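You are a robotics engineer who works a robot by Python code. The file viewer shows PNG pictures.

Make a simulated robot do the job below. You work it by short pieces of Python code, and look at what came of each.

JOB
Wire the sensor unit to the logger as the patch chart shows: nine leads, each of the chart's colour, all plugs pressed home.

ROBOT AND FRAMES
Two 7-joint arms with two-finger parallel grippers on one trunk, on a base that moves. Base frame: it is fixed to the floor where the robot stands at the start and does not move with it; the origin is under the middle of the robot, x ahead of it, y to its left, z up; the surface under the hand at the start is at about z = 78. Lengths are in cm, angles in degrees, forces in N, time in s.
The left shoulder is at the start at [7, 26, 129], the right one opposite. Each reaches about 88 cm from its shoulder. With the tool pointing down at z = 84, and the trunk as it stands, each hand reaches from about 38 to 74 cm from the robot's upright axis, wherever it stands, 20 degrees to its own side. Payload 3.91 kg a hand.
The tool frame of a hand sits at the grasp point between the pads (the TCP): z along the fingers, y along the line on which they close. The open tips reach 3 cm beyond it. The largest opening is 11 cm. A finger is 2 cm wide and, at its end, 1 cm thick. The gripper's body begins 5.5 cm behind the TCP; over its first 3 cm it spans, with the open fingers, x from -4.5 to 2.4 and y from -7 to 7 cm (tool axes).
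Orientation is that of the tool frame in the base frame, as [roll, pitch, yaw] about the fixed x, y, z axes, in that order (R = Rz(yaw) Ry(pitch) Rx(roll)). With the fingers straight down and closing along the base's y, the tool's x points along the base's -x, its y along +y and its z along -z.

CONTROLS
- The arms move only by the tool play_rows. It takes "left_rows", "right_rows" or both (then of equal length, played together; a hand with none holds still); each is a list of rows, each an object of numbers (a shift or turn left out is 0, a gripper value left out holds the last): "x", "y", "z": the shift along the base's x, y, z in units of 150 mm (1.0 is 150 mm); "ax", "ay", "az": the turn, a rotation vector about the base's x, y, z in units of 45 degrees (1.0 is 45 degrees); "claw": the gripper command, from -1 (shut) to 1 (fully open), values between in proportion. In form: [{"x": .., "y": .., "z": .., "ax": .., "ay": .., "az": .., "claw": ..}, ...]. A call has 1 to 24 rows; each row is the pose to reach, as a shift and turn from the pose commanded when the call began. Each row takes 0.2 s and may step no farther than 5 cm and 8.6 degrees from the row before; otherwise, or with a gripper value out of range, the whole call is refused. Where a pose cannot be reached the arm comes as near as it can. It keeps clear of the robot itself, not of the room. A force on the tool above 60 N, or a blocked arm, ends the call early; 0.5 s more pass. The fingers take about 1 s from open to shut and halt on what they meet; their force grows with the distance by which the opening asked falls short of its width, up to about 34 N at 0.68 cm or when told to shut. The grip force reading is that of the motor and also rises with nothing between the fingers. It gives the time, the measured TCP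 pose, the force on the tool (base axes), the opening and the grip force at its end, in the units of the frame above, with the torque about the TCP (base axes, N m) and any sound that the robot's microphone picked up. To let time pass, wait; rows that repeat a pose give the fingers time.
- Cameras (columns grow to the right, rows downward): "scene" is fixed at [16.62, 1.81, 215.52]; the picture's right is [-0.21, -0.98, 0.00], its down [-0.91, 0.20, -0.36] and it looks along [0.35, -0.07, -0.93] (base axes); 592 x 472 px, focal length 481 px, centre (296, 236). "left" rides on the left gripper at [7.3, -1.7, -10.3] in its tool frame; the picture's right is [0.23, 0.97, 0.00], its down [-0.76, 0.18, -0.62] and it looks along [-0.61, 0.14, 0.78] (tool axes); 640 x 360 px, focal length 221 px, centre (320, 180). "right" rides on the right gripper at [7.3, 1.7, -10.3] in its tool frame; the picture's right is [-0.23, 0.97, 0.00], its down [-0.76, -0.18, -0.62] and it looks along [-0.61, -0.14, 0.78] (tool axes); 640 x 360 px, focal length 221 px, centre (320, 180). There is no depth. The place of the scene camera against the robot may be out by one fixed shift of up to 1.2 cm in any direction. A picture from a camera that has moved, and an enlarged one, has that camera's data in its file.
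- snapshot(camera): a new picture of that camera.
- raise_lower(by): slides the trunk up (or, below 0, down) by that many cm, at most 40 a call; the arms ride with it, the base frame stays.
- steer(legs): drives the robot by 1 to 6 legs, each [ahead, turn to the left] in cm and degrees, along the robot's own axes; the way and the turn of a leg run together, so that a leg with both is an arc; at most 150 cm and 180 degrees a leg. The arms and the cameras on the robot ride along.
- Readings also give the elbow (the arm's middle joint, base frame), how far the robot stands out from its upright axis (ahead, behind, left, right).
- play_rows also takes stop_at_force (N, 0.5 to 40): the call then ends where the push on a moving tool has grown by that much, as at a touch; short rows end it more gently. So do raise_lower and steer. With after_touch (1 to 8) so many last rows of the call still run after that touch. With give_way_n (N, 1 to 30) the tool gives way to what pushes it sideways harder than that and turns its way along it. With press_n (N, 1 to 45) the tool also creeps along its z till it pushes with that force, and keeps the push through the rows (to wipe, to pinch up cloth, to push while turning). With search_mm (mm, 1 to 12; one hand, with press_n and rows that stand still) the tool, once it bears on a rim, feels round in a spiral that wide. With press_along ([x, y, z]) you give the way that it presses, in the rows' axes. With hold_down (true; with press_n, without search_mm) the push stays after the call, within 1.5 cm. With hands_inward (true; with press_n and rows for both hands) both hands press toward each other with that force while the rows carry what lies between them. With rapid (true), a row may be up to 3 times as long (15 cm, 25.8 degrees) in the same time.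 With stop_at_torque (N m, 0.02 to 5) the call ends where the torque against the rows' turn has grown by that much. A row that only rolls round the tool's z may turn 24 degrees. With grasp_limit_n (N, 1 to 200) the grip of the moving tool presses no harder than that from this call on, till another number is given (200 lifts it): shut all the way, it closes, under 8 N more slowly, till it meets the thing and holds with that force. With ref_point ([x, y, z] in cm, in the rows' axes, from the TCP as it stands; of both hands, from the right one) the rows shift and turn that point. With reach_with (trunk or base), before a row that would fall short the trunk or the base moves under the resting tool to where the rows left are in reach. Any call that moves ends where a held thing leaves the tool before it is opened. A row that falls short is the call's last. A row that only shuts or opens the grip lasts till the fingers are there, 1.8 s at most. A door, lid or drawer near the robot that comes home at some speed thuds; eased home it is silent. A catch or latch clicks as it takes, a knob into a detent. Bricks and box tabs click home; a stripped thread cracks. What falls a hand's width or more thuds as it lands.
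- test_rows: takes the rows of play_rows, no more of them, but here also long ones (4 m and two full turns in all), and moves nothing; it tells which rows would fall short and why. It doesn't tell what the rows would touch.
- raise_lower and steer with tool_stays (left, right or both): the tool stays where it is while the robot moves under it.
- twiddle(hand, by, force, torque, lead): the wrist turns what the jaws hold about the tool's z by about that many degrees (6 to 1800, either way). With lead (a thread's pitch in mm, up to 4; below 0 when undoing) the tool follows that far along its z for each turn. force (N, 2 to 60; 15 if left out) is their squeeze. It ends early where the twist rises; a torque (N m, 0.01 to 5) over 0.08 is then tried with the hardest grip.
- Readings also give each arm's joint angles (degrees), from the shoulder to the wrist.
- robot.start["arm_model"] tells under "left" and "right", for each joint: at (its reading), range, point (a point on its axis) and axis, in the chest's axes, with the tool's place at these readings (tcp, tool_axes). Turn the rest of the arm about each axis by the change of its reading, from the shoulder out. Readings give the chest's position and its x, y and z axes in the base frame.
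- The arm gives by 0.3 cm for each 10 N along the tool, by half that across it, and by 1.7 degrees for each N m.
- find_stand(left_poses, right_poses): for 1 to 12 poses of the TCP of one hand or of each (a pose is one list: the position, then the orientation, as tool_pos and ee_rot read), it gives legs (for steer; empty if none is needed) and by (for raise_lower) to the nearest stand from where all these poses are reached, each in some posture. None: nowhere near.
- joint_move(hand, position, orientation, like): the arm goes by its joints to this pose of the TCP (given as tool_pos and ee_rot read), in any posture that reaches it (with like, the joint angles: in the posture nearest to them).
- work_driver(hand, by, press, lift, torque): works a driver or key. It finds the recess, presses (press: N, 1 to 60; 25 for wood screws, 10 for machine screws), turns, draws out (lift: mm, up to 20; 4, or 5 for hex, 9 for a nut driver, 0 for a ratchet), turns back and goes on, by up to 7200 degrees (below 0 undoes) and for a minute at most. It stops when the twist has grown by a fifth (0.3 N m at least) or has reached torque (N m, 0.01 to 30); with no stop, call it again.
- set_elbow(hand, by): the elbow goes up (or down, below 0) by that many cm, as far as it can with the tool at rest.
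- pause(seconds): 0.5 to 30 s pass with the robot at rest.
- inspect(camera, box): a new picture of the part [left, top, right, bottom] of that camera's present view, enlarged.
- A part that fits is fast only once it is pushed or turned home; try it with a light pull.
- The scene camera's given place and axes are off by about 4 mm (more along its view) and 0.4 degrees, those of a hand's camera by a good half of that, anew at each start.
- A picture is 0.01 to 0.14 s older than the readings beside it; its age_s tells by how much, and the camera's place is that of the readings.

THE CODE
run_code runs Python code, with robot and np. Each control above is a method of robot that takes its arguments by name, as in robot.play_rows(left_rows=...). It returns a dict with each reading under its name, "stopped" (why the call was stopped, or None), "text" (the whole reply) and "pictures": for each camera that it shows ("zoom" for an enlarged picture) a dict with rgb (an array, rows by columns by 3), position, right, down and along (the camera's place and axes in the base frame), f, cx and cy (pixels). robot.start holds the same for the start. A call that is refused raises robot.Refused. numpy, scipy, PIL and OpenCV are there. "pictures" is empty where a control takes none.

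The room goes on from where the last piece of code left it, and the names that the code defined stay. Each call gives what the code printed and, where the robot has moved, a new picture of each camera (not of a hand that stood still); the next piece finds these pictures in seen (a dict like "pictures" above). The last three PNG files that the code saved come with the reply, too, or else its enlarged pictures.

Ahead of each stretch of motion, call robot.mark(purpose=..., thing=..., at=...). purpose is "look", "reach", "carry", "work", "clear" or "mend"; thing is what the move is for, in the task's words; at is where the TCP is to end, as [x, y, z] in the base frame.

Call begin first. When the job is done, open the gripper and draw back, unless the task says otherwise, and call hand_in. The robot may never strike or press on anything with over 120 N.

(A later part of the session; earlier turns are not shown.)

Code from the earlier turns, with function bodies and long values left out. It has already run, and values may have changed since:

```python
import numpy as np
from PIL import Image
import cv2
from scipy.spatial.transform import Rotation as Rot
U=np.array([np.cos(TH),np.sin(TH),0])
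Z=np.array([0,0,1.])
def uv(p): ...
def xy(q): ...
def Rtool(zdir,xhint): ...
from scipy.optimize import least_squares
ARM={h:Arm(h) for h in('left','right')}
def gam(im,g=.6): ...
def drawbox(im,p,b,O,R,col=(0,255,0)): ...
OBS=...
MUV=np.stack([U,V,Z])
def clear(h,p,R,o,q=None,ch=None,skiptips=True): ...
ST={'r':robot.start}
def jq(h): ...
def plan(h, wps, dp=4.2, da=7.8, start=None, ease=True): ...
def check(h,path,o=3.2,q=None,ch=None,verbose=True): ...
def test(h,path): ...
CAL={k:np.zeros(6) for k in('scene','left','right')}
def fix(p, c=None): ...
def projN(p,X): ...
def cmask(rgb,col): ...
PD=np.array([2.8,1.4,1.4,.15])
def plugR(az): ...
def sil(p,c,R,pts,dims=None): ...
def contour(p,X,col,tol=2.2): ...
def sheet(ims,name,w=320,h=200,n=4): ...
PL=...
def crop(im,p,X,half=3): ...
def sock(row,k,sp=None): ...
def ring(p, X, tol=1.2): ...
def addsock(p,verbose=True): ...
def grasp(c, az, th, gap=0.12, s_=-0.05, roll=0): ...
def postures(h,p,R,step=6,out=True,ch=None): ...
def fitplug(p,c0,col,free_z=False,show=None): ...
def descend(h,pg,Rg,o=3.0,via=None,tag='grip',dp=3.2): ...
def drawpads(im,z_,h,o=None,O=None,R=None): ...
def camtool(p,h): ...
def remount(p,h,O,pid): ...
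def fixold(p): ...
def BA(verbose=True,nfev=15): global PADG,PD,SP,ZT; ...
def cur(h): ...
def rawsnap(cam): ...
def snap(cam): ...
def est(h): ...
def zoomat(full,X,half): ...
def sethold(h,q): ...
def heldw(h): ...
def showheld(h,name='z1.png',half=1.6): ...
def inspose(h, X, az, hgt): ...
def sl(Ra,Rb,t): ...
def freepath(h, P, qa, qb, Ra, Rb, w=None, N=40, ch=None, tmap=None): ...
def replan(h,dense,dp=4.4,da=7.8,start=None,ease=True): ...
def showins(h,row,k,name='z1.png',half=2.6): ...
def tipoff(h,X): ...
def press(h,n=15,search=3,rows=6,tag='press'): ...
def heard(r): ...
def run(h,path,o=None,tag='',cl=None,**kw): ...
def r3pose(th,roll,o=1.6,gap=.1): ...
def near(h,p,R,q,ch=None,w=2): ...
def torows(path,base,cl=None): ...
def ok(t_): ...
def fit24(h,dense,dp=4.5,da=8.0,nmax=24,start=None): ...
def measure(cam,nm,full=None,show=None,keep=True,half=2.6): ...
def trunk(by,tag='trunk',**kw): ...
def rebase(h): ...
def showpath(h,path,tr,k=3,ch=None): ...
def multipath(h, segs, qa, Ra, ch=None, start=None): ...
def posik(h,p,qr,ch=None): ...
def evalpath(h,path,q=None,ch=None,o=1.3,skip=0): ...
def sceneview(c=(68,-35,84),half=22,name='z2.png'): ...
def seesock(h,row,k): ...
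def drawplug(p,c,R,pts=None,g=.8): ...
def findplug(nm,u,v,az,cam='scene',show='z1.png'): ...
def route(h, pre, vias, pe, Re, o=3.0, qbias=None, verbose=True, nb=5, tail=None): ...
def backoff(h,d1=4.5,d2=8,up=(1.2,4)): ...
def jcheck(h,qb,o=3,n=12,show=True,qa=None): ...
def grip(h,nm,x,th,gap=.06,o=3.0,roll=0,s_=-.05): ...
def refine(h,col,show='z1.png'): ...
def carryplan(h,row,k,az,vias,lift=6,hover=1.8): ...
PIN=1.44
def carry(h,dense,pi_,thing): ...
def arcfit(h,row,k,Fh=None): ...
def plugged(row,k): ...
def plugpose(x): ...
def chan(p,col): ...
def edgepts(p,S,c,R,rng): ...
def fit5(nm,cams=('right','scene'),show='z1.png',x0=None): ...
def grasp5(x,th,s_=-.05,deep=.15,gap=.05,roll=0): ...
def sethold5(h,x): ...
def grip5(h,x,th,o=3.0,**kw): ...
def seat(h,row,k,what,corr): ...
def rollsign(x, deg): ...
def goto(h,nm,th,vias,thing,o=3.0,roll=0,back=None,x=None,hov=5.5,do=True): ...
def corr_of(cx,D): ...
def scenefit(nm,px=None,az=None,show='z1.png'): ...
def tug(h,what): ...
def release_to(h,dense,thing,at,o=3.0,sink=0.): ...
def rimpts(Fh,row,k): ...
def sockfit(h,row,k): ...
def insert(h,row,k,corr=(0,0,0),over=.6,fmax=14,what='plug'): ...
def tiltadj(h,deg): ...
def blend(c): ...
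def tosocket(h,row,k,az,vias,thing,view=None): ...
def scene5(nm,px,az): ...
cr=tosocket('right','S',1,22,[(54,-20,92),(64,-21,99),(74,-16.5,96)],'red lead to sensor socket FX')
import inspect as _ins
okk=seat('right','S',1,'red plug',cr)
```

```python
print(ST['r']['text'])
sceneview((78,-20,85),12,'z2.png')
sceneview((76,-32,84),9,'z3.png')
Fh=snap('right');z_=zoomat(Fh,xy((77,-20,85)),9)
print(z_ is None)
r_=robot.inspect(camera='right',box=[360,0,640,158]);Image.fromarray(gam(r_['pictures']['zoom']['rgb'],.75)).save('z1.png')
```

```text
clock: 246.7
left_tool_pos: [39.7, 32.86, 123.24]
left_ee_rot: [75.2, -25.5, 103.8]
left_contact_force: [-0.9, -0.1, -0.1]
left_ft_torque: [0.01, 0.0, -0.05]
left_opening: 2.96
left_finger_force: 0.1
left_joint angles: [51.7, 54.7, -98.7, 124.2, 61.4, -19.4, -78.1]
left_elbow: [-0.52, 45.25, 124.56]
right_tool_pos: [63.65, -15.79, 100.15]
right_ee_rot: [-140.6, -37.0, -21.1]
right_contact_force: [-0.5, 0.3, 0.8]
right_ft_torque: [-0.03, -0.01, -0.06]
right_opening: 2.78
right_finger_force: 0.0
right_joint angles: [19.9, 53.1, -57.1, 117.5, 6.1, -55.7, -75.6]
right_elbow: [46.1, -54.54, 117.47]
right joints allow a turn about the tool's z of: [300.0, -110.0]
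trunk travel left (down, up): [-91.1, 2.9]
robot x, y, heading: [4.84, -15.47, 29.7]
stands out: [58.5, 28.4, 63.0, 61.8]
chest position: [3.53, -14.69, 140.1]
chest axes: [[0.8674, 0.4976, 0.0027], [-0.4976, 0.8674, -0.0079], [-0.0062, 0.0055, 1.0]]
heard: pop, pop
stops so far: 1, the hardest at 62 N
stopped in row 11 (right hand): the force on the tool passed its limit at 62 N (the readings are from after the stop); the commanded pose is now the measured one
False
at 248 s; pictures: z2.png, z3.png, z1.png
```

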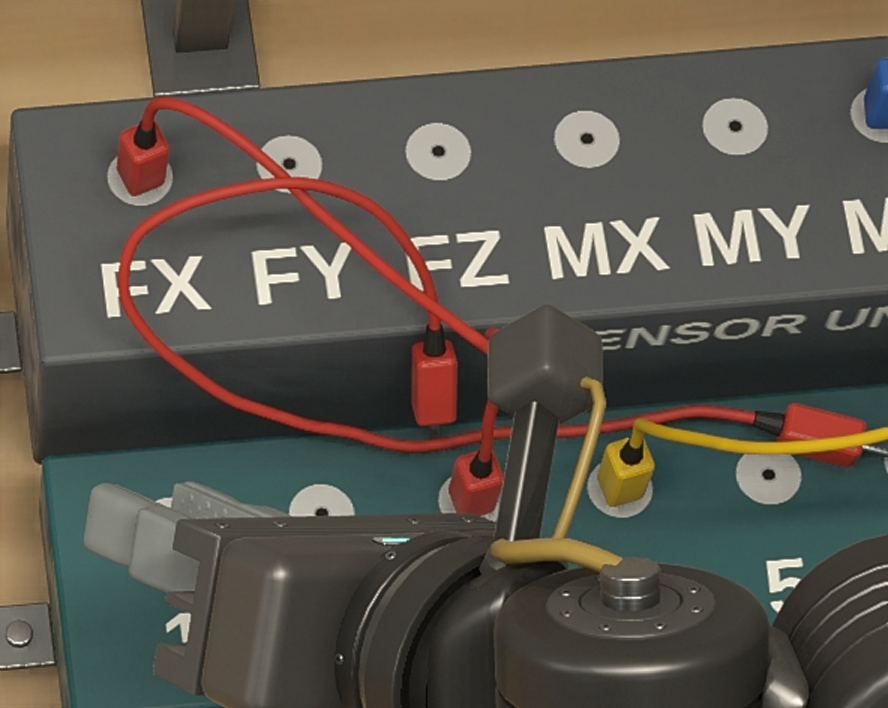

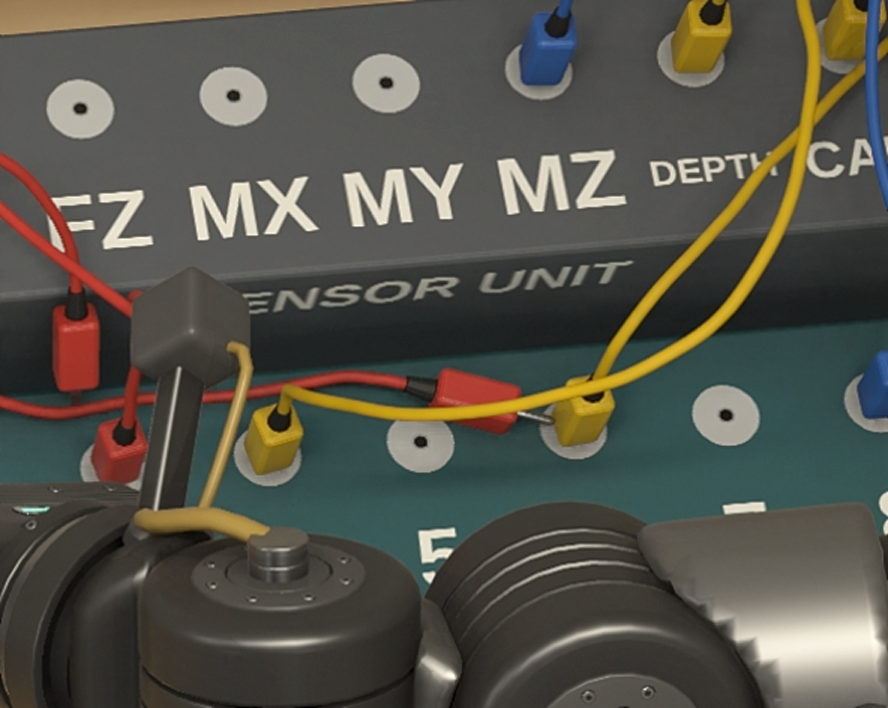

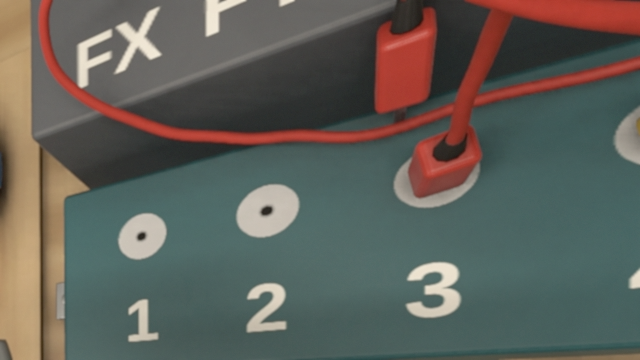

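```python
Fl=snap('left');Fh=snap('right');Fs=snap('scene')
print('left cam',uv(Fl['position']),Fl['along']@MUV.T)
print('right cam',uv(Fh['position']),Fh['along']@MUV.T)
print('scene',uv(Fs['position']))
Image.fromarray(cv2.resize(gam(Fl['rgb'],.8),None,fx=2,fy=2,interpolation=cv2.INTER_CUBIC)).save('z1.png')
Image.fromarray(cv2.resize(gam(Fh['rgb'],.7),None,fx=2,fy=2,interpolation=cv2.INTER_CUBIC)).save('z2.png')
sceneview(tuple(uv(Fh['position'])),5,'z3.png')
```

```text
left cam [ 24.63  41.4  122.8 ] [ 0.91 -0.41  0.03]
right cam [ 65.29 -17.   109.61] [-0.02  0.64 -0.77]
scene [ 16.3    3.71 215.52]
at 248 s; pictures: z1.png, z2.png, z3.png
```

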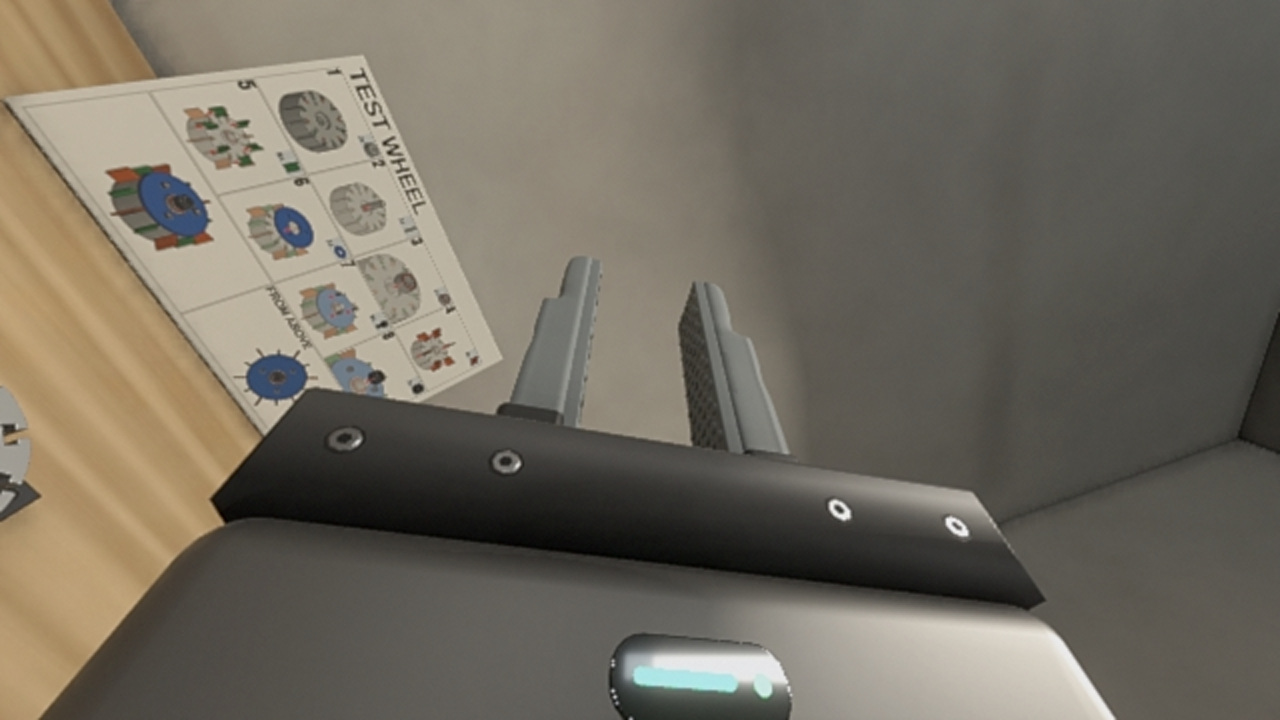

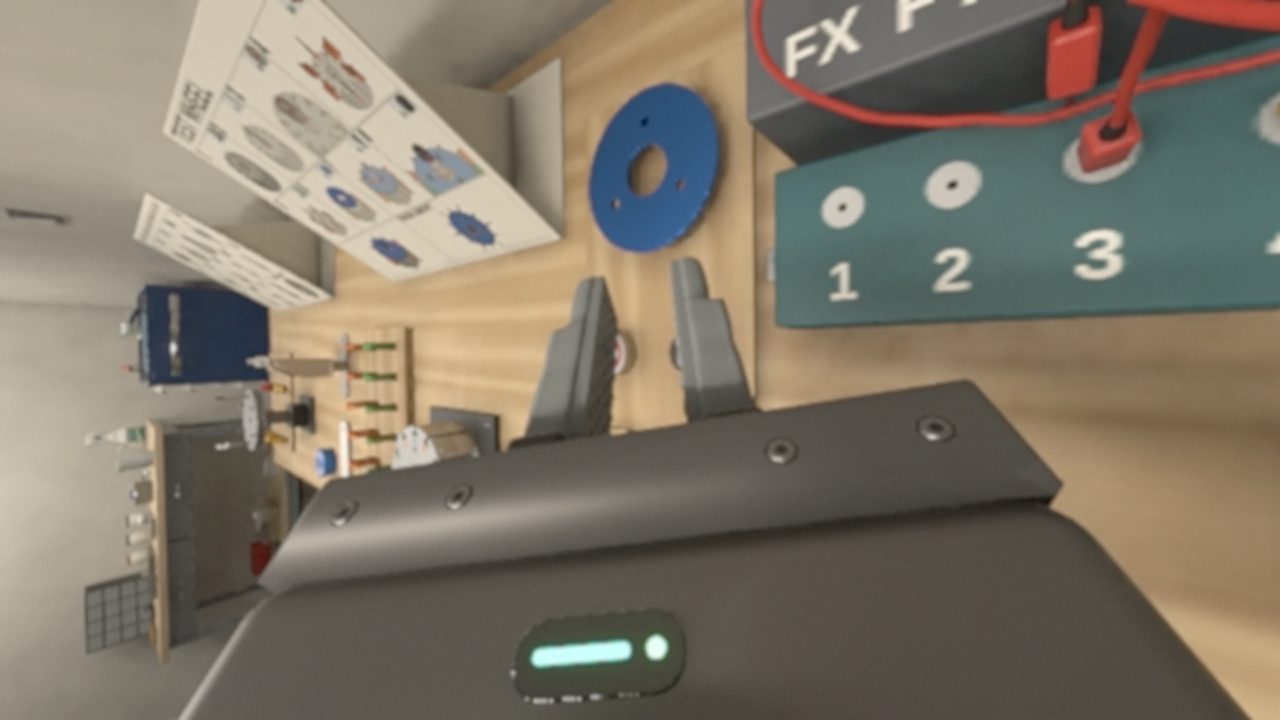

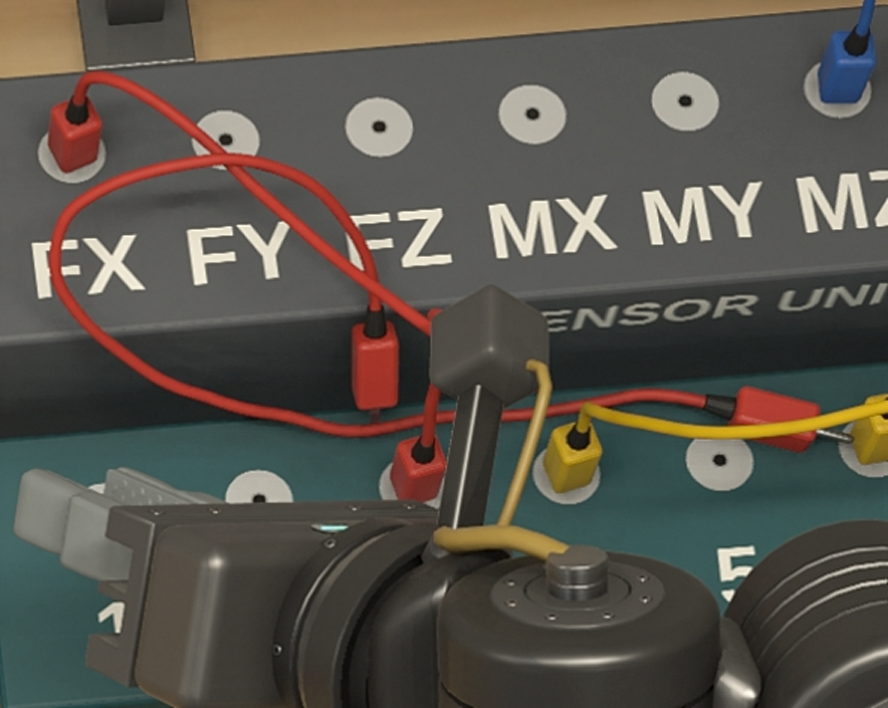

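```python
h='left';q0=jq(h);print(q0,ARM[h].lim.T)
best=[]
for cam in [(53,35,114),(56,33,114),(50,35,114),(58,30,114),(48,38,116)]:
    for roll in (-40,-20,0,20,40,60):
        T=xy((78,-26,92));C=xy(cam);d=T-C;d/=np.linalg.norm(d)
        R=Rtool(d,Z);R=Rot.from_rotvec(d*np.radians(roll)).as_matrix()@R
        # target 12 deg toward -x of tool z
        R=R@Rot.from_euler('Y',11,degrees=True).as_matrix()
        p=C-R@np.array([7.3,-1.7,-10.3])
        path=plan(h,[(p,R)]);mg,er,ev,ez,tr=evalpath(h,path)
        print(cam,roll,'rows',len(path),'margin %.0f err %.2f'%(mg,er),np.round(tr[-1][0]).astype(int),uv(p).round(0))
```

```text
[ 51.7  54.7 -98.7 124.2  61.4 -19.4 -78.1] [[ -66.  -23. -147.    2.  -84. -115. -172.]
 [ 170.  147.  147.  144.   84.  115.  172.]]
(53, 35, 114) -40 rows 12 margin 22 err 0.00 [  71   20 -115   57   20   55  -65] [ 52.  24. 108.]
(53, 35, 114) -20 rows 13 margin 23 err 0.01 [  66   13 -113   38   28   68  -77] [ 53.  25. 106.]
(53, 35, 114) 0 rows 14 margin 9 err 0.27 [  63    1 -104   11    0   88 -119] [ 55.  26. 105.]
(53, 35, 114) 20 rows 16 margin 10 err 3.46 [  66    6 -105   25    0   82 -137] [ 57.  27. 105.]
(53, 35, 114) 40 rows 18 margin 10 err 5.47 [  68    5 -108   23    0   85 -156] [ 58.  27. 106.]
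(53, 35, 114) 60 rows 20 margin 1 err 6.80 [  70    4 -111   23    3   85 -171] [ 60.  27. 106.]
(56, 33, 114) -40 rows 12 margin 23 err 0.01 [  70   14 -115   49   19   58  -64] [ 55.  22. 107.]
(56, 33, 114) -20 rows 13 margin 23 err 0.02 [  64    5 -110   25   24   75  -78] [ 56.  23. 106.]
(56, 33, 114) 0 rows 15 margin 12 err 2.42 [  66    4 -105   26    0   78 -118] [ 58.  24. 105.]
(56, 33, 114) 20 rows 16 margin 14 err 4.97 [  67    3 -106   23    0   82 -136] [ 59.  25. 105.]
(56, 33, 114) 40 rows 18 margin 8 err 7.12 [  69    2 -108   23    0   83 -155] [ 61.  25. 105.]
(56, 33, 114) 60 rows 20 margin 1 err 8.24 [  68   -7 -111    3    2   95 -171] [ 63.  25. 106.]
(50, 35, 114) -40 rows 12 margin 22 err 0.00 [  72   25 -116   67   19   48  -67] [ 50.  24. 108.]
(50, 35, 114) -20 rows 13 margin 23 err 0.00 [  68   20 -117   53   28   59  -79] [ 51.  25. 106.]
(50, 35, 114) 0 rows 14 margin 23 err 0.01 [  63   11 -112   31   34   75  -91] [ 52.  26. 105.]
(50, 35, 114) 20 rows 16 margin 8 err 0.51 [  64    4 -105   15    0   88 -138] [ 54.  27. 105.]
(50, 35, 114) 40 rows 18 margin 8 err 2.94 [  67    6 -107   23    0   85 -156] [ 56.  27. 106.]
(50, 35, 114) 60 rows 20 margin 1 err 3.87 [  67   -2 -110    6    3   94 -171] [ 57.  28. 107.]
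(58, 30, 114) -40 rows 12 margin 22 err 0.01 [  70   10 -115   47   17   56  -64] [ 57.  19. 107.]
(58, 30, 114) -20 rows 13 margin 19 err 0.02 [  64    0 -110   21   21   75  -80] [ 58.  20. 106.]
(58, 30, 114) 0 rows 15 margin 9 err 2.84 [  66    2 -106   26    0   75 -117] [ 59.  21. 105.]
(58, 30, 114) 20 rows 16 margin 15 err 5.41 [  67    0 -107   23    0   79 -136] [ 61.  22. 105.]
(58, 30, 114) 40 rows 18 margin 8 err 7.59 [  69   -1 -109   23    0   81 -154] [ 63.  22. 105.]
(58, 30, 114) 60 rows 20 margin 1 err 8.76 [  68  -10 -112    3    1   93 -171] [ 65.  22. 106.]
(48, 38, 116) -40 rows 12 margin 22 err 0.00 [  74   30 -117   70   18   49  -68] [ 48.  27. 110.]
(48, 38, 116) -20 rows 13 margin 23 err 0.00 [  71   25 -118   57   27   59  -79] [ 49.  28. 108.]
(48, 38, 116) 0 rows 14 margin 23 err 0.01 [  66   17 -114   38   36   73  -89] [ 50.  29. 107.]
(48, 38, 116) 20 rows 16 margin 9 err 0.01 [  63    5 -104   11   21   93 -118] [ 52.  30. 107.]
(48, 38, 116) 40 rows 18 margin 8 err 2.04 [  69    9 -108   23    0   88 -156] [ 54.  30. 107.]
(48, 38, 116) 60 rows 20 margin 1 err 3.38 [  71    8 -111   23    3   88 -171] [ 55.  31. 108.]
at 248 s; pictures: none, as the robot has not moved
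```

```python
h='left';T=xy((78,-26,92));C=xy((53,35,114));d=T-C;d/=np.linalg.norm(d)
R=Rtool(d,Z);R=Rot.from_rotvec(d*np.radians(-20)).as_matrix()@R;R=R@Rot.from_euler('Y',11,degrees=True).as_matrix()
p=C-R@np.array([7.3,-1.7,-10.3]);path=plan(h,[(p,R)]);check(h,path,3.0);t_=test(h,path);assert ok(t_)
robot.mark(purpose='look',thing='the leads between sensor unit and logger, from the side',at=p.tolist())
r=run(h,path,tag='look')
def sideview(c=(77,-25,91),half=16,name='z1.png',g=.8):
    Fl=snap('left');z_=zoomat(Fl,xy(c),half)
    Image.fromarray(cv2.resize(gam(z_['rgb'],g),None,fx=2,fy=2,interpolation=cv2.INTER_CUBIC)).save(name);return z_
zl=sideview()
```

```text
rows 13 clear 18.1 hub @12 ikerr 0.01 margins [103  36  33  23  26  47  94] qend [  66   13 -113   38   28   68  -77] elbow end [ 19.  35. 123.] min v 35.0 min z 123.0
test: every row is in reach
look left t 250.6 uv [ 53.71  24.92 106.2 ] F [0.4, 0.7, 0.5] open 2.96 grip 0.2 q [  66   15 -113   41   26   68  -78] elb [ 20.  36. 123.] chestz 139.93
at 251 s; pictures: scene, left, z1.png
```

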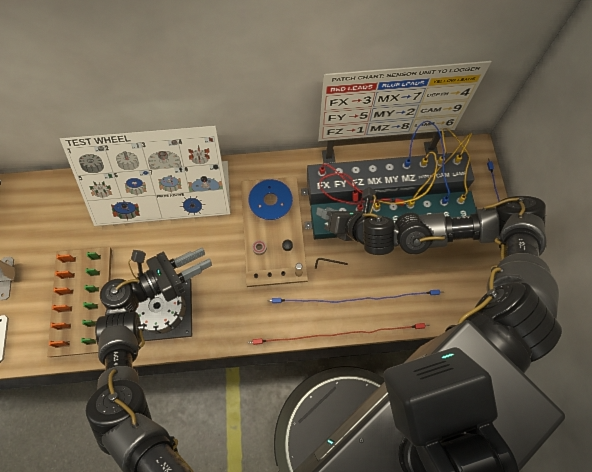

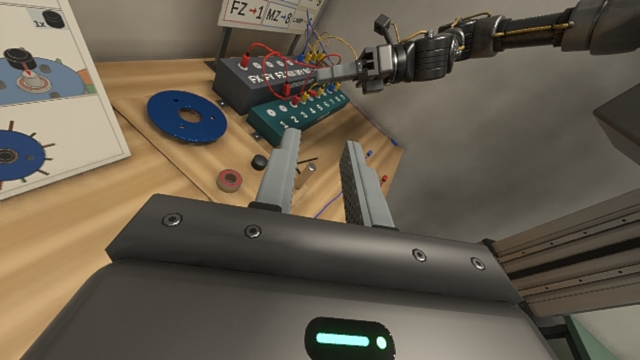

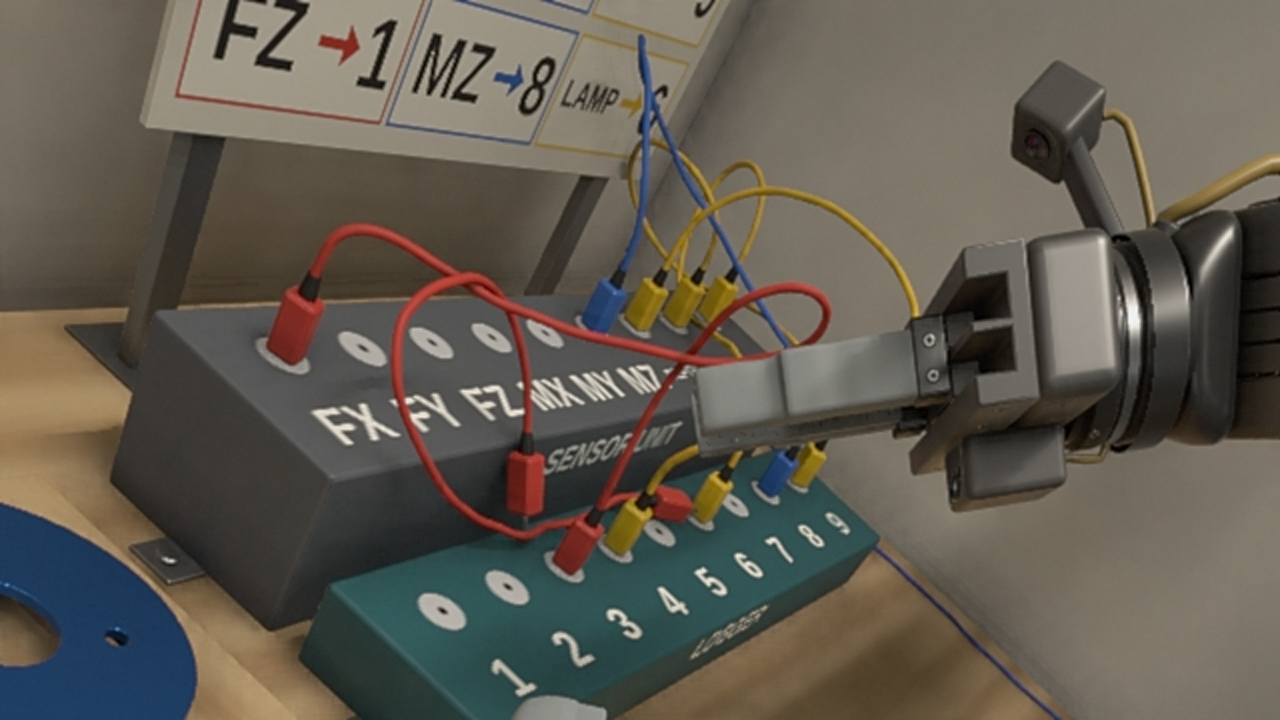

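```python
def grid(im,step=100):
    im=np.ascontiguousarray(im)
    for x_ in range(0,im.shape[1],step):
        for y_ in range(0,im.shape[0],step): cv2.drawMarker(im,(x_,y_),(0,255,255),cv2.MARKER_CROSS,7,1)
    return im
def bigview(cam,c,half,name,g=.8,marks=True):
    F=snap(cam);z_=zoomat(F,xy(c),half);k=2.0 if cam!='scene' else 2.0;pf=fix(z_)
    pf={**pf,'f':pf['f']*k,'cx':pf['cx']*k,'cy':pf['cy']*k,'rgb':cv2.resize(gam(z_['rgb'],g),None,fx=k,fy=k,interpolation=cv2.INTER_CUBIC)}
    im=pf['rgb'].copy()
    if marks:
        for row in'LS':
            for kk in range(1,10):
                q=projN(pf,sock(row,kk))[0];cv2.circle(im,(int(q[0]),int(q[1])),3,(255,0,255),-1)
    Image.fromarray(im).save(name);return pf
VL=bigview('left',(77,-24,91),12.5,'z1.png');VS=bigview('scene',(77,-27,88),19,'z2.png');print(CAL)
```

```text
{'scene': array([-0.12,  1.86, -0.1 ,  0.72, -0.19, -0.04]), 'left': array([-0.06, -0.21,  0.01, -0.05,  0.03, -0.06]), 'right': array([-0.09, -0.07, -0.24, -0.04,  0.03, -0.17])}
at 251 s; pictures: z1.png, z2.png
```

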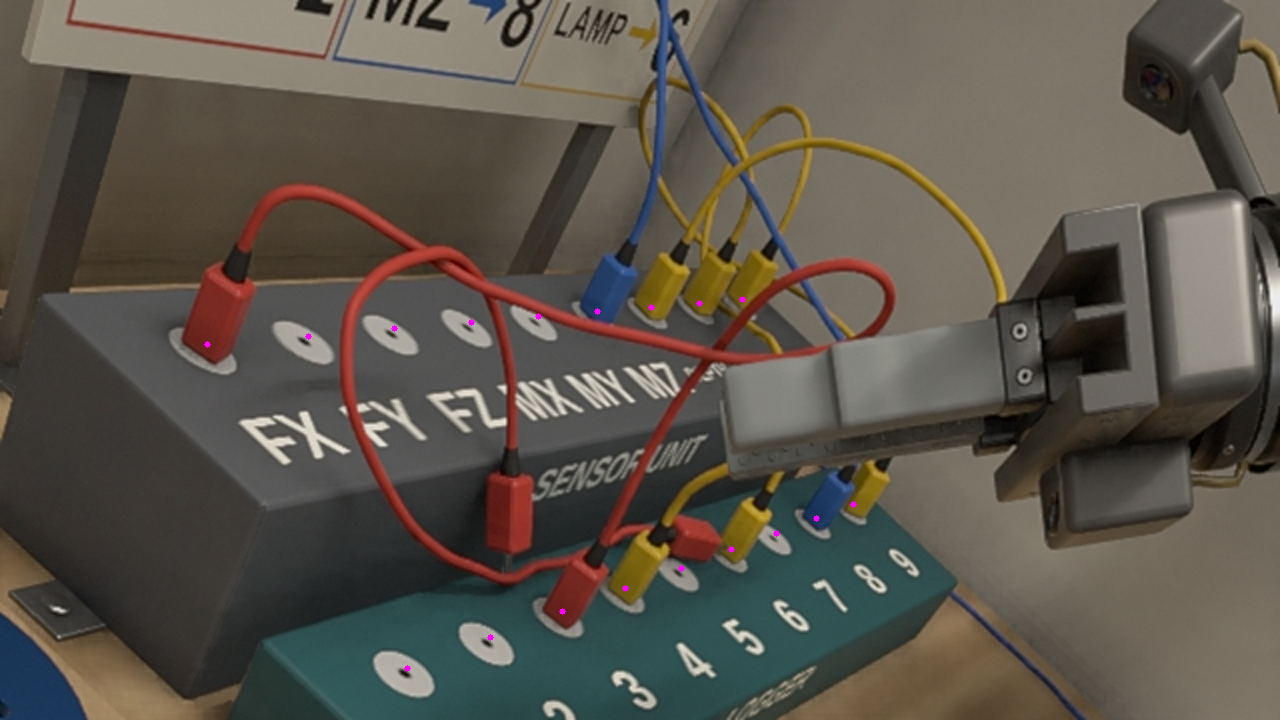

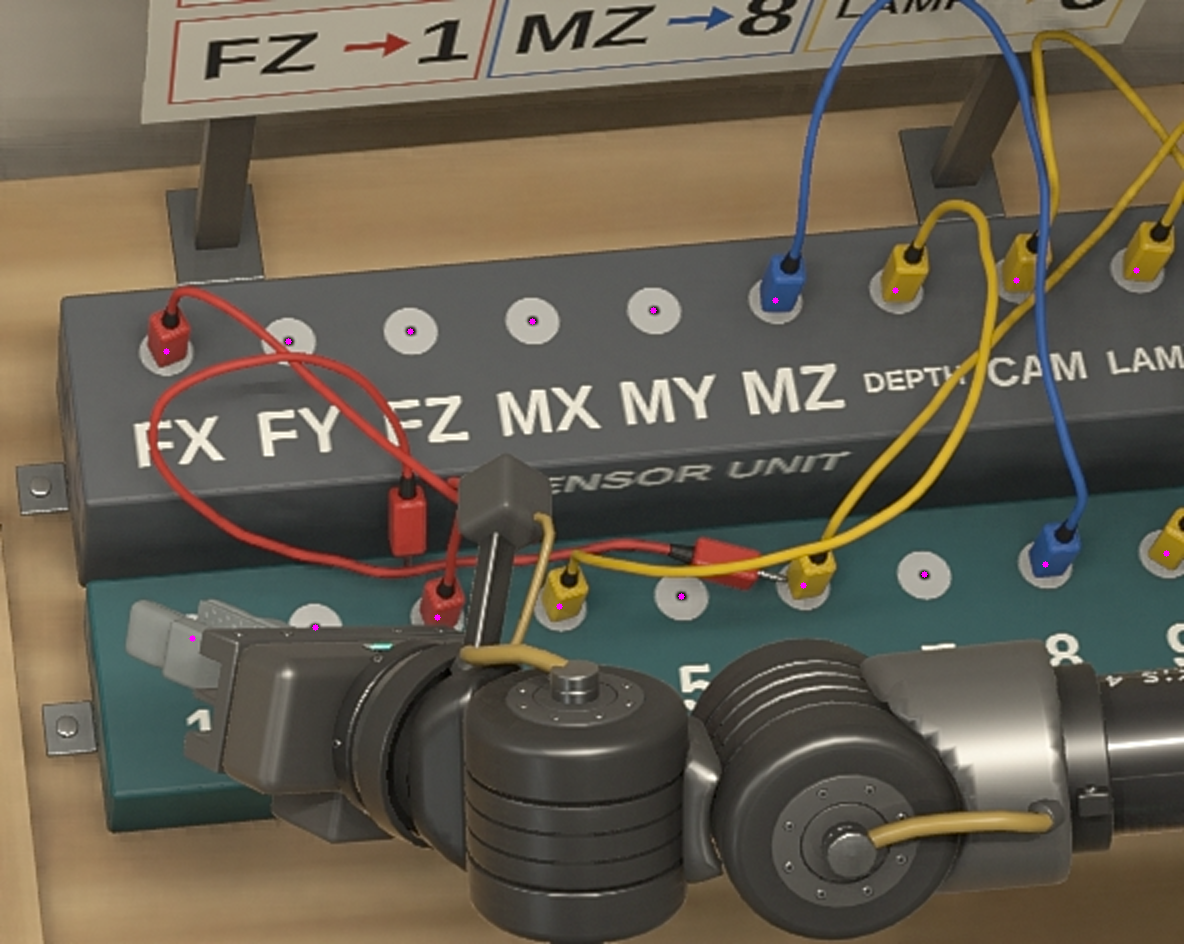

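```python
from scipy.interpolate import CubicSpline
obs={('L',1):(404,674),('L',2):(487,643),('L',5):(677,574),('L',7):(773,539),('S',2):(304,341),('S',3):(390,334),('S',4):(467,328),('S',5):(534,322)}
dd=np.array([np.array(v)-projN(VL,sock(*k))[0] for k,v in obs.items()]);print(dd.round(1),dd.mean(0),VL['f'])
m=dd.mean(0);print('deg',np.degrees(m/VL['f']))
# fold into left mount correction
def fL(c):
    F=ZL0;pf=fix(F,np.r_[CAL['left'][:3],c]);pf={**pf,'f':pf['f']*2,'cx':pf['cx']*2,'cy':pf['cy']*2}
    return np.r_[np.concatenate([np.array(v)-projN(pf,sock(*k))[0] for k,v in obs.items()]),(c[2]-CAL['left'][5])*10]
ZL0=zoomat(snap('left'),xy((77,-24,91)),12.5);s=least_squares(fL,CAL['left'][3:]);print(s.x,np.abs(s.fun).max())
CAL['left']=np.r_[CAL['left'][:3],s.x]
VL=bigview('left',(77,-24,91),12.5,'z1.png')
def dens(P,n=200):
    P=np.array(P,float);s=np.r_[0,np.cumsum(np.linalg.norm(np.diff(P,axis=0),axis=1))];return CubicSpline(s,P)(np.linspace(0,s[-1],n))
def rays(pf,P):
    D=pf['along']+pf['right']*((P[:,0]-pf['cx'])/pf['f'])[:,None]+pf['down']*((P[:,1]-pf['cy'])/pf['f'])[:,None];return np.array(pf['position']),D/np.linalg.norm(D,axis=1)[:,None]
def tri(pa,A,pb,B,n=160,openend=False):
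    oa,Da=rays(pa,dens(A,n));ob,Db=rays(pb,dens(B,n));N=np.cross(Da[:,None],Db[None]);nn=np.linalg.norm(N,axis=-1);w=ob-oa
    dist=np.abs(N@w)/nn;ta=(np.cross(w,Db)[None]*N).sum(-1)/nn**2;X=oa+Da[:,None]*ta[...,None]
    C=np.full((n,n),1e9);C[0,0]=0;bk=np.zeros((n,n,2),int)
    for i in range(n):
        for j in range(n):
            if i+j==0: continue
            b=1e9
            for a_,b_ in((1,1),(1,0),(0,1)):
                if i>=a_ and j>=b_:
                    c=C[i-a_,j-b_]+dist[i,j]**2*10+np.sum((X[i,j]-X[i-a_,j-b_])**2)*3
                    if c<b: b=c;bk[i,j]=(i-a_,j-b_)
            C[i,j]=b
    ij=(n-1,n-1)
    if openend=='a': ij=(int(np.argmin(C[:,n-1])),n-1)
    if openend=='b': ij=(n-1,int(np.argmin(C[n-1])))
    L=[]
    while ij!=(0,0): L.append(ij);ij=tuple(bk[ij])
    L=L[::-1];P=np.array([X[k] for k in L]);e=np.array([dist[k] for k in L]);s=np.r_[0,np.cumsum(np.linalg.norm(np.diff(P,axis=0),axis=1))]
    t=np.arange(0,s[-1],2.0);t=np.r_[t,s[-1]];Q=np.stack([np.interp(t,s,P[:,k]) for k in range(3)],1)
    print('len %.1f err %.2f max %.2f'%(s[-1],np.median(e),e.max()));print((Q@MUV.T).round(1).tolist());return Q
FXl=[(243,245),(258,210),(295,190),(340,200),(400,237),(490,288),(560,315),(640,340),(720,356),(800,355),(860,337),(888,305),(875,272),(835,264),(780,285),(740,322),(700,370),(660,430),(630,490),(605,540)]
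cFX1=tri(VL,FXl[:12],VS,[(171,308),(178,293),(195,292),(240,318),(290,355),(340,402),(400,455),(455,495)],openend='a')
cFX2=tri(VL,FXl[::-1][:9],VS,[(450,582),(452,550),(455,520),(455,483)],openend='a')
cRa=tri(VL,[(511,450),(511,380),(500,320),(478,272),(440,254),(390,270),(355,310),(346,370),(360,440),(400,510),(450,562),(508,579),(555,563),(625,533),(670,522)],VS,[(406,478),(402,440),(375,392),(335,365),(290,357),(230,364),(175,390),(156,430),(175,480),(235,532),(310,560),(385,574),(470,566),(560,555),(640,545),(672,550)])
cY=tri(VL,[(688,238),(720,185),(765,155),(820,143),(880,155),(940,190),(985,245),(1003,300),(985,370),(900,430),(800,452),(725,467),(685,492),(665,522)],VS,[(922,240),(950,205),(975,212),(990,260),(988,340),(960,425),(915,492),(850,533),(780,558),(700,571),(620,566),(580,556),(572,562)])
```

```text
[[-4.   6. ]
 [-3.3  5.1]
 [-4.3  5.9]
 [-3.3  5.7]
 [-4.   4.8]
 [-4.9  5.2]
 [-4.   5.6]
 [-4.2  5.2]] [-3.99  5.43] 1552.4
deg [-0.15  0.2 ]
[ 0.13  0.18 -0.04] 1.0224581881696508
len 19.7 err 0.03 max 0.06
[[85.1, -10.2, 90.4], [84.8, -10.7, 92.2], [83.7, -11.9, 92.8], [82.6, -13.1, 92.7], [81.4, -14.4, 92.5], [80.1, -15.4, 92.5], [78.6, -16.3, 92.8], [77.2, -17.2, 93.2], [75.9, -18.1, 93.6], [74.6, -19.0, 94.1], [73.5, -19.7, 94.5]]
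len 11.7 err 0.01 max 0.06
[[73.5, -20.6, 86.4], [73.6, -20.4, 88.1], [73.7, -20.3, 89.9], [73.7, -20.1, 91.6], [73.5, -19.9, 93.5], [73.1, -19.6, 95.4], [72.7, -19.3, 97.0]]
len 46.4 err 0.04 max 0.23
[[78.1, -19.3, 87.1], [79.0, -19.1, 88.9], [79.8, -18.3, 90.5], [80.4, -17.1, 91.9], [81.0, -15.4, 92.7], [81.2, -13.5, 92.7], [81.0, -11.7, 92.2], [80.3, -10.0, 92.4], [79.9, -9.2, 91.2], [79.0, -9.1, 89.6], [78.2, -9.8, 88.0], [77.4, -11.0, 86.7], [76.9, -12.5, 85.5], [76.5, -14.2, 84.5], [76.2, -15.8, 83.6], [75.9, -17.6, 83.1], [75.9, -19.3, 82.5], [76.1, -21.0, 82.0], [76.5, -22.7, 81.5], [76.4, -24.4, 81.7], [76.3, -26.1, 82.2], [76.6, -27.8, 81.8], [76.1, -29.5, 82.7], [75.2, -30.6, 83.8], [74.9, -30.5, 84.1]]
len 50.0 err 0.05 max 1.04
[[85.2, -41.5, 90.5], [85.0, -41.0, 92.4], [84.5, -41.4, 94.1], [83.5, -41.7, 95.7], [82.1, -41.6, 97.1], [80.4, -41.2, 98.1], [78.6, -40.7, 98.8], [76.8, -40.2, 99.3], [75.0, -39.6, 99.6], [73.3, -38.7, 99.6], [71.7, -37.8, 99.5], [70.4, -36.6, 99.2], [69.3, -35.3, 98.9], [68.6, -33.7, 98.8], [68.0, -32.0, 98.8], [67.5, -30.3, 98.5], [67.4, -30.2, 96.8], [68.2, -30.8, 95.0], [69.2, -31.2, 93.4], [70.3, -31.0, 91.9], [70.6, -29.5, 91.6], [70.7, -27.8, 91.7], [71.5, -26.5, 91.0], [72.6, -25.9, 89.6], [73.4, -25.5, 88.0], [73.6, -25.8, 86.1], [73.6, -25.8, 86.1]]
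at 251 s; pictures: z1.png
```

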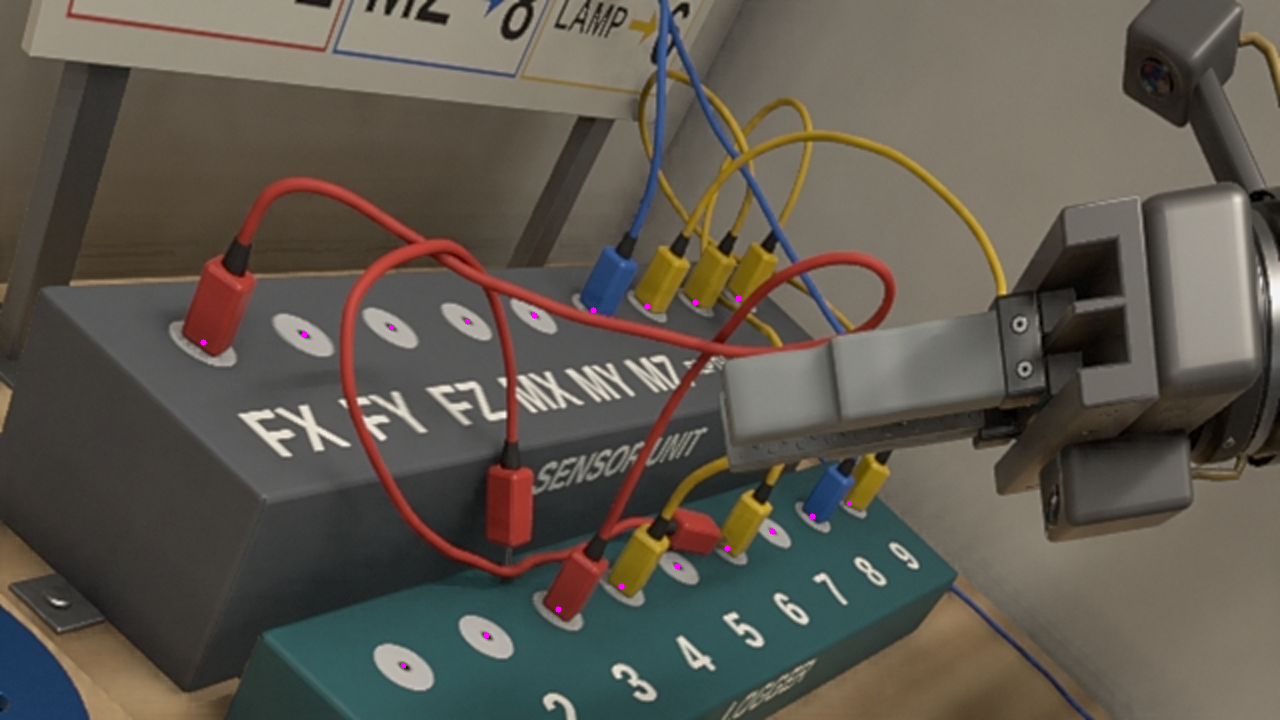

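```python
def fit6(col,c0,R0_,cams=('right','scene','left'),show='z1.png',rngs=(.45,.35,.25,.2,.15,.15)):
    Zs=[]
    for c in cams:
        z_=zoomat(snap(c),c0,3.0)
        if z_ is not None: Zs.append((z_,chan(z_,col)))
    x=np.zeros(6);P=lambda x:(c0+x[:3],R0_@Rot.from_rotvec(np.radians(x[3:])).as_matrix())
    sg={'right':.03,'scene':.05,'left':.06}
    for rng in rngs:
        E=[edgepts(p,S,*P(x),rng) for p,S in Zs]
        def f(x):
            c,R=P(x);r=[x[:3]/1.0,x[3:]/25]
            for (p,S),e in zip(Zs,E):
                if len(e)>8: q=sil(fix(p),c,R,e)/sg[p['cam']];r.append(.5*np.sign(q)*np.sqrt(2*np.log1p(q**2/2)))
            return np.concatenate(r)
        x=min((least_squares(f,x+[0,0,0,d,0,0],x_scale=[.1,.1,.1,3,3,3]) for d in(0,12,-12)),key=lambda s:s.cost).x
    c,R=P(x);print('centre',uv(c),'pin dir',(R[:,0]@MUV.T).round(2),'y',(R[:,1]@MUV.T).round(2),'up',(R[:,2]@MUV.T).round(2),'res',[(p['cam'],len(e),np.median(np.abs(sil(fix(p),c,R,e))).round(3) if len(e) else None) for (p,S),e in zip(Zs,E)])
    sheet([drawplug(p,c,R,e) for (p,S),e in zip(Zs,E)],show,560,400,len(Zs));return c,R
a=xy((-.42,0,-.91));a/=np.linalg.norm(a);up=xy((-.91,0,.42));up-=a*(up@a);up/=np.linalg.norm(up)
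cB,RB=fit6('R',xy((77.1,-19.25,85.0)),np.stack([a,np.cross(up,a),up],1))
```

```text
centre [ 76.97 -19.26  85.33] pin dir [-0.69 -0.02 -0.73] y [-0.26 -0.93  0.27] up [-0.68  0.38  0.63] res [('right', 52, np.float64(0.012)), ('scene', 14, np.float64(0.034)), ('left', 17, np.float64(0.042))]
at 251 s; pictures: z1.png
```

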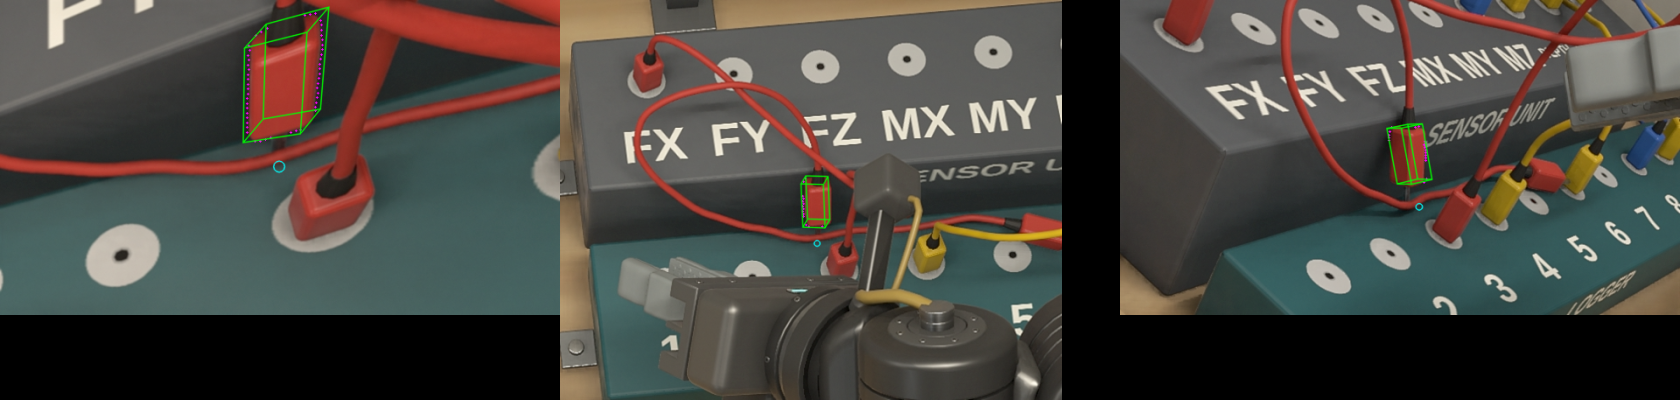

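```python
def cropview(cam,X,halfcm,size=500,g=.7):
    F=snap(cam);z_=zoomat(F,X,halfcm*1.05);pf=fix(z_);q,z=projN(pf,X);k=size/2/(halfcm*pf['f']/z)
    M=np.array([[k,0,size/2-k*q[0]+.5*k-.5],[0,k,size/2-k*q[1]+.5*k-.5]])
    im=cv2.warpAffine(gam(z_['rgb'],g),M,(size,size),flags=cv2.INTER_CUBIC)
    return {**pf,'f':pf['f']*k,'cx':size/2+k*(pf['cx']-q[0]),'cy':size/2+k*(pf['cy']-q[1]),'rgb':im}
def three(X,halfcm=3.0,name='z1.png',cams=('right','scene','left'),box=None):
    Vs=[cropview(c,X,halfcm*(1.3 if c=='right' else 1)) for c in cams];ims=[]
    for v in Vs:
        im=v['rgb'].copy()
        if box is not None:
            c,R=box;drawbox(im,v,[(-d/2,d/2) for d in PD[:3]],c,R);C,z=projN(v,c+R[:,0]*(PD[0]/2+PIN-.175));cv2.circle(im,tuple(int(x*16-8) for x in C),int(16*.175*v['f']/z),(0,255,255),1,cv2.LINE_AA,4)
        ims.append(im)
    Image.fromarray(np.hstack(ims)).save(name);return Vs
Vs=three(xy((77.1,-19.25,85.0)))
```

```text
at 251 s; pictures: z1.png
```

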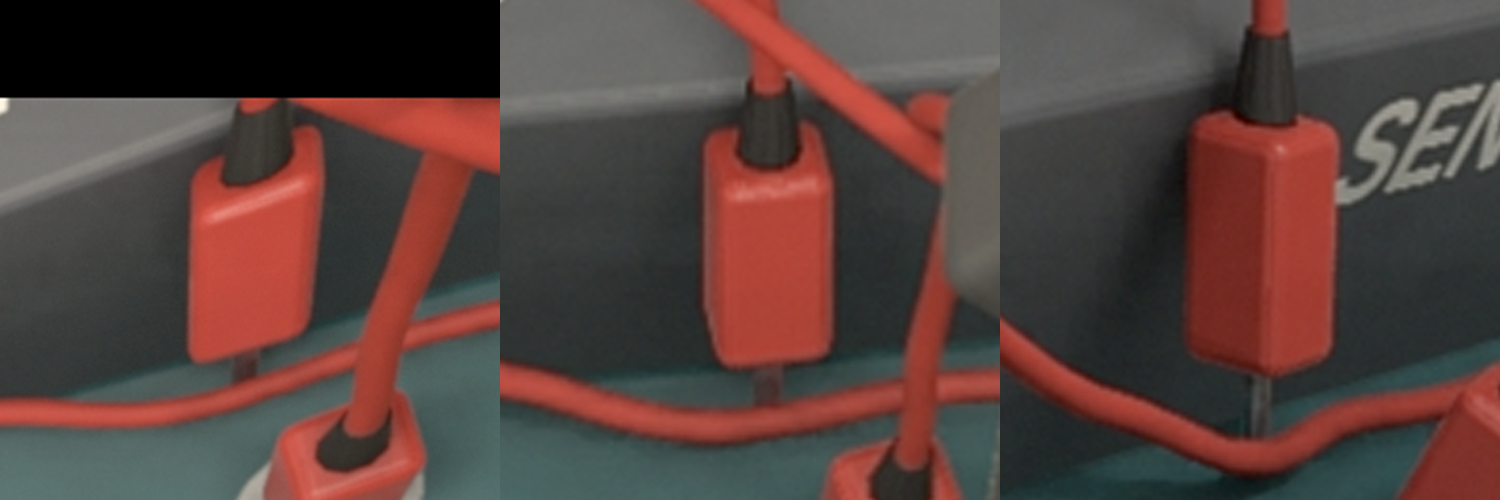

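```python
def tripts(Vs,P):
    A=np.zeros((3,3));b=np.zeros(3);RR=[]
    for v,p in zip(Vs,P):
        if p is None: continue
        o,D=rays(v,np.array([p],float));M=np.eye(3)-np.outer(D[0],D[0]);A+=M;b+=M@o;RR.append((M,o))
    X=np.linalg.solve(A,b);print(uv(X),'miss',[round(float(np.linalg.norm(M@(X-o))),2) for M,o in RR]);return X
Xr=tripts(Vs,[(257,163),(269,147),(267,120)]);Xp=tripts(Vs,[(244,385),(267,405),(258,435)])
a=(Xp-Xr);print(np.linalg.norm(a));a/=np.linalg.norm(a);print(a@MUV.T)
up=-U-a*(-U@a);up/=np.linalg.norm(up);RB=np.stack([a,np.cross(up,a),up],1);cB=Xr+a*PD[0]/2;print(uv(cB))
Vs=three(xy((77.1,-19.25,85.0)),box=(cB,RB),name='z2.png')
c2,R2=fit6('R',cB,RB,rngs=(.25,.2,.15,.15))
```

```text
[ 77.71 -19.31  86.39] miss [0.1, 0.11, 0.03]
[ 75.87 -19.4   83.15] miss [0.14, 0.1, 0.1]
3.7253278186618792
[-0.49 -0.02 -0.87]
[ 77.04 -19.34  85.21]
centre [ 77.04 -19.36  85.1 ] pin dir [-0.62 -0.01 -0.78] y [ 0.02 -1.   -0.01] up [-0.78 -0.02  0.62] res [('right', 32, np.float64(0.013)), ('scene', 24, np.float64(0.014)), ('left', 20, np.float64(0.034))]
at 251 s; pictures: z2.png, z1.png
```

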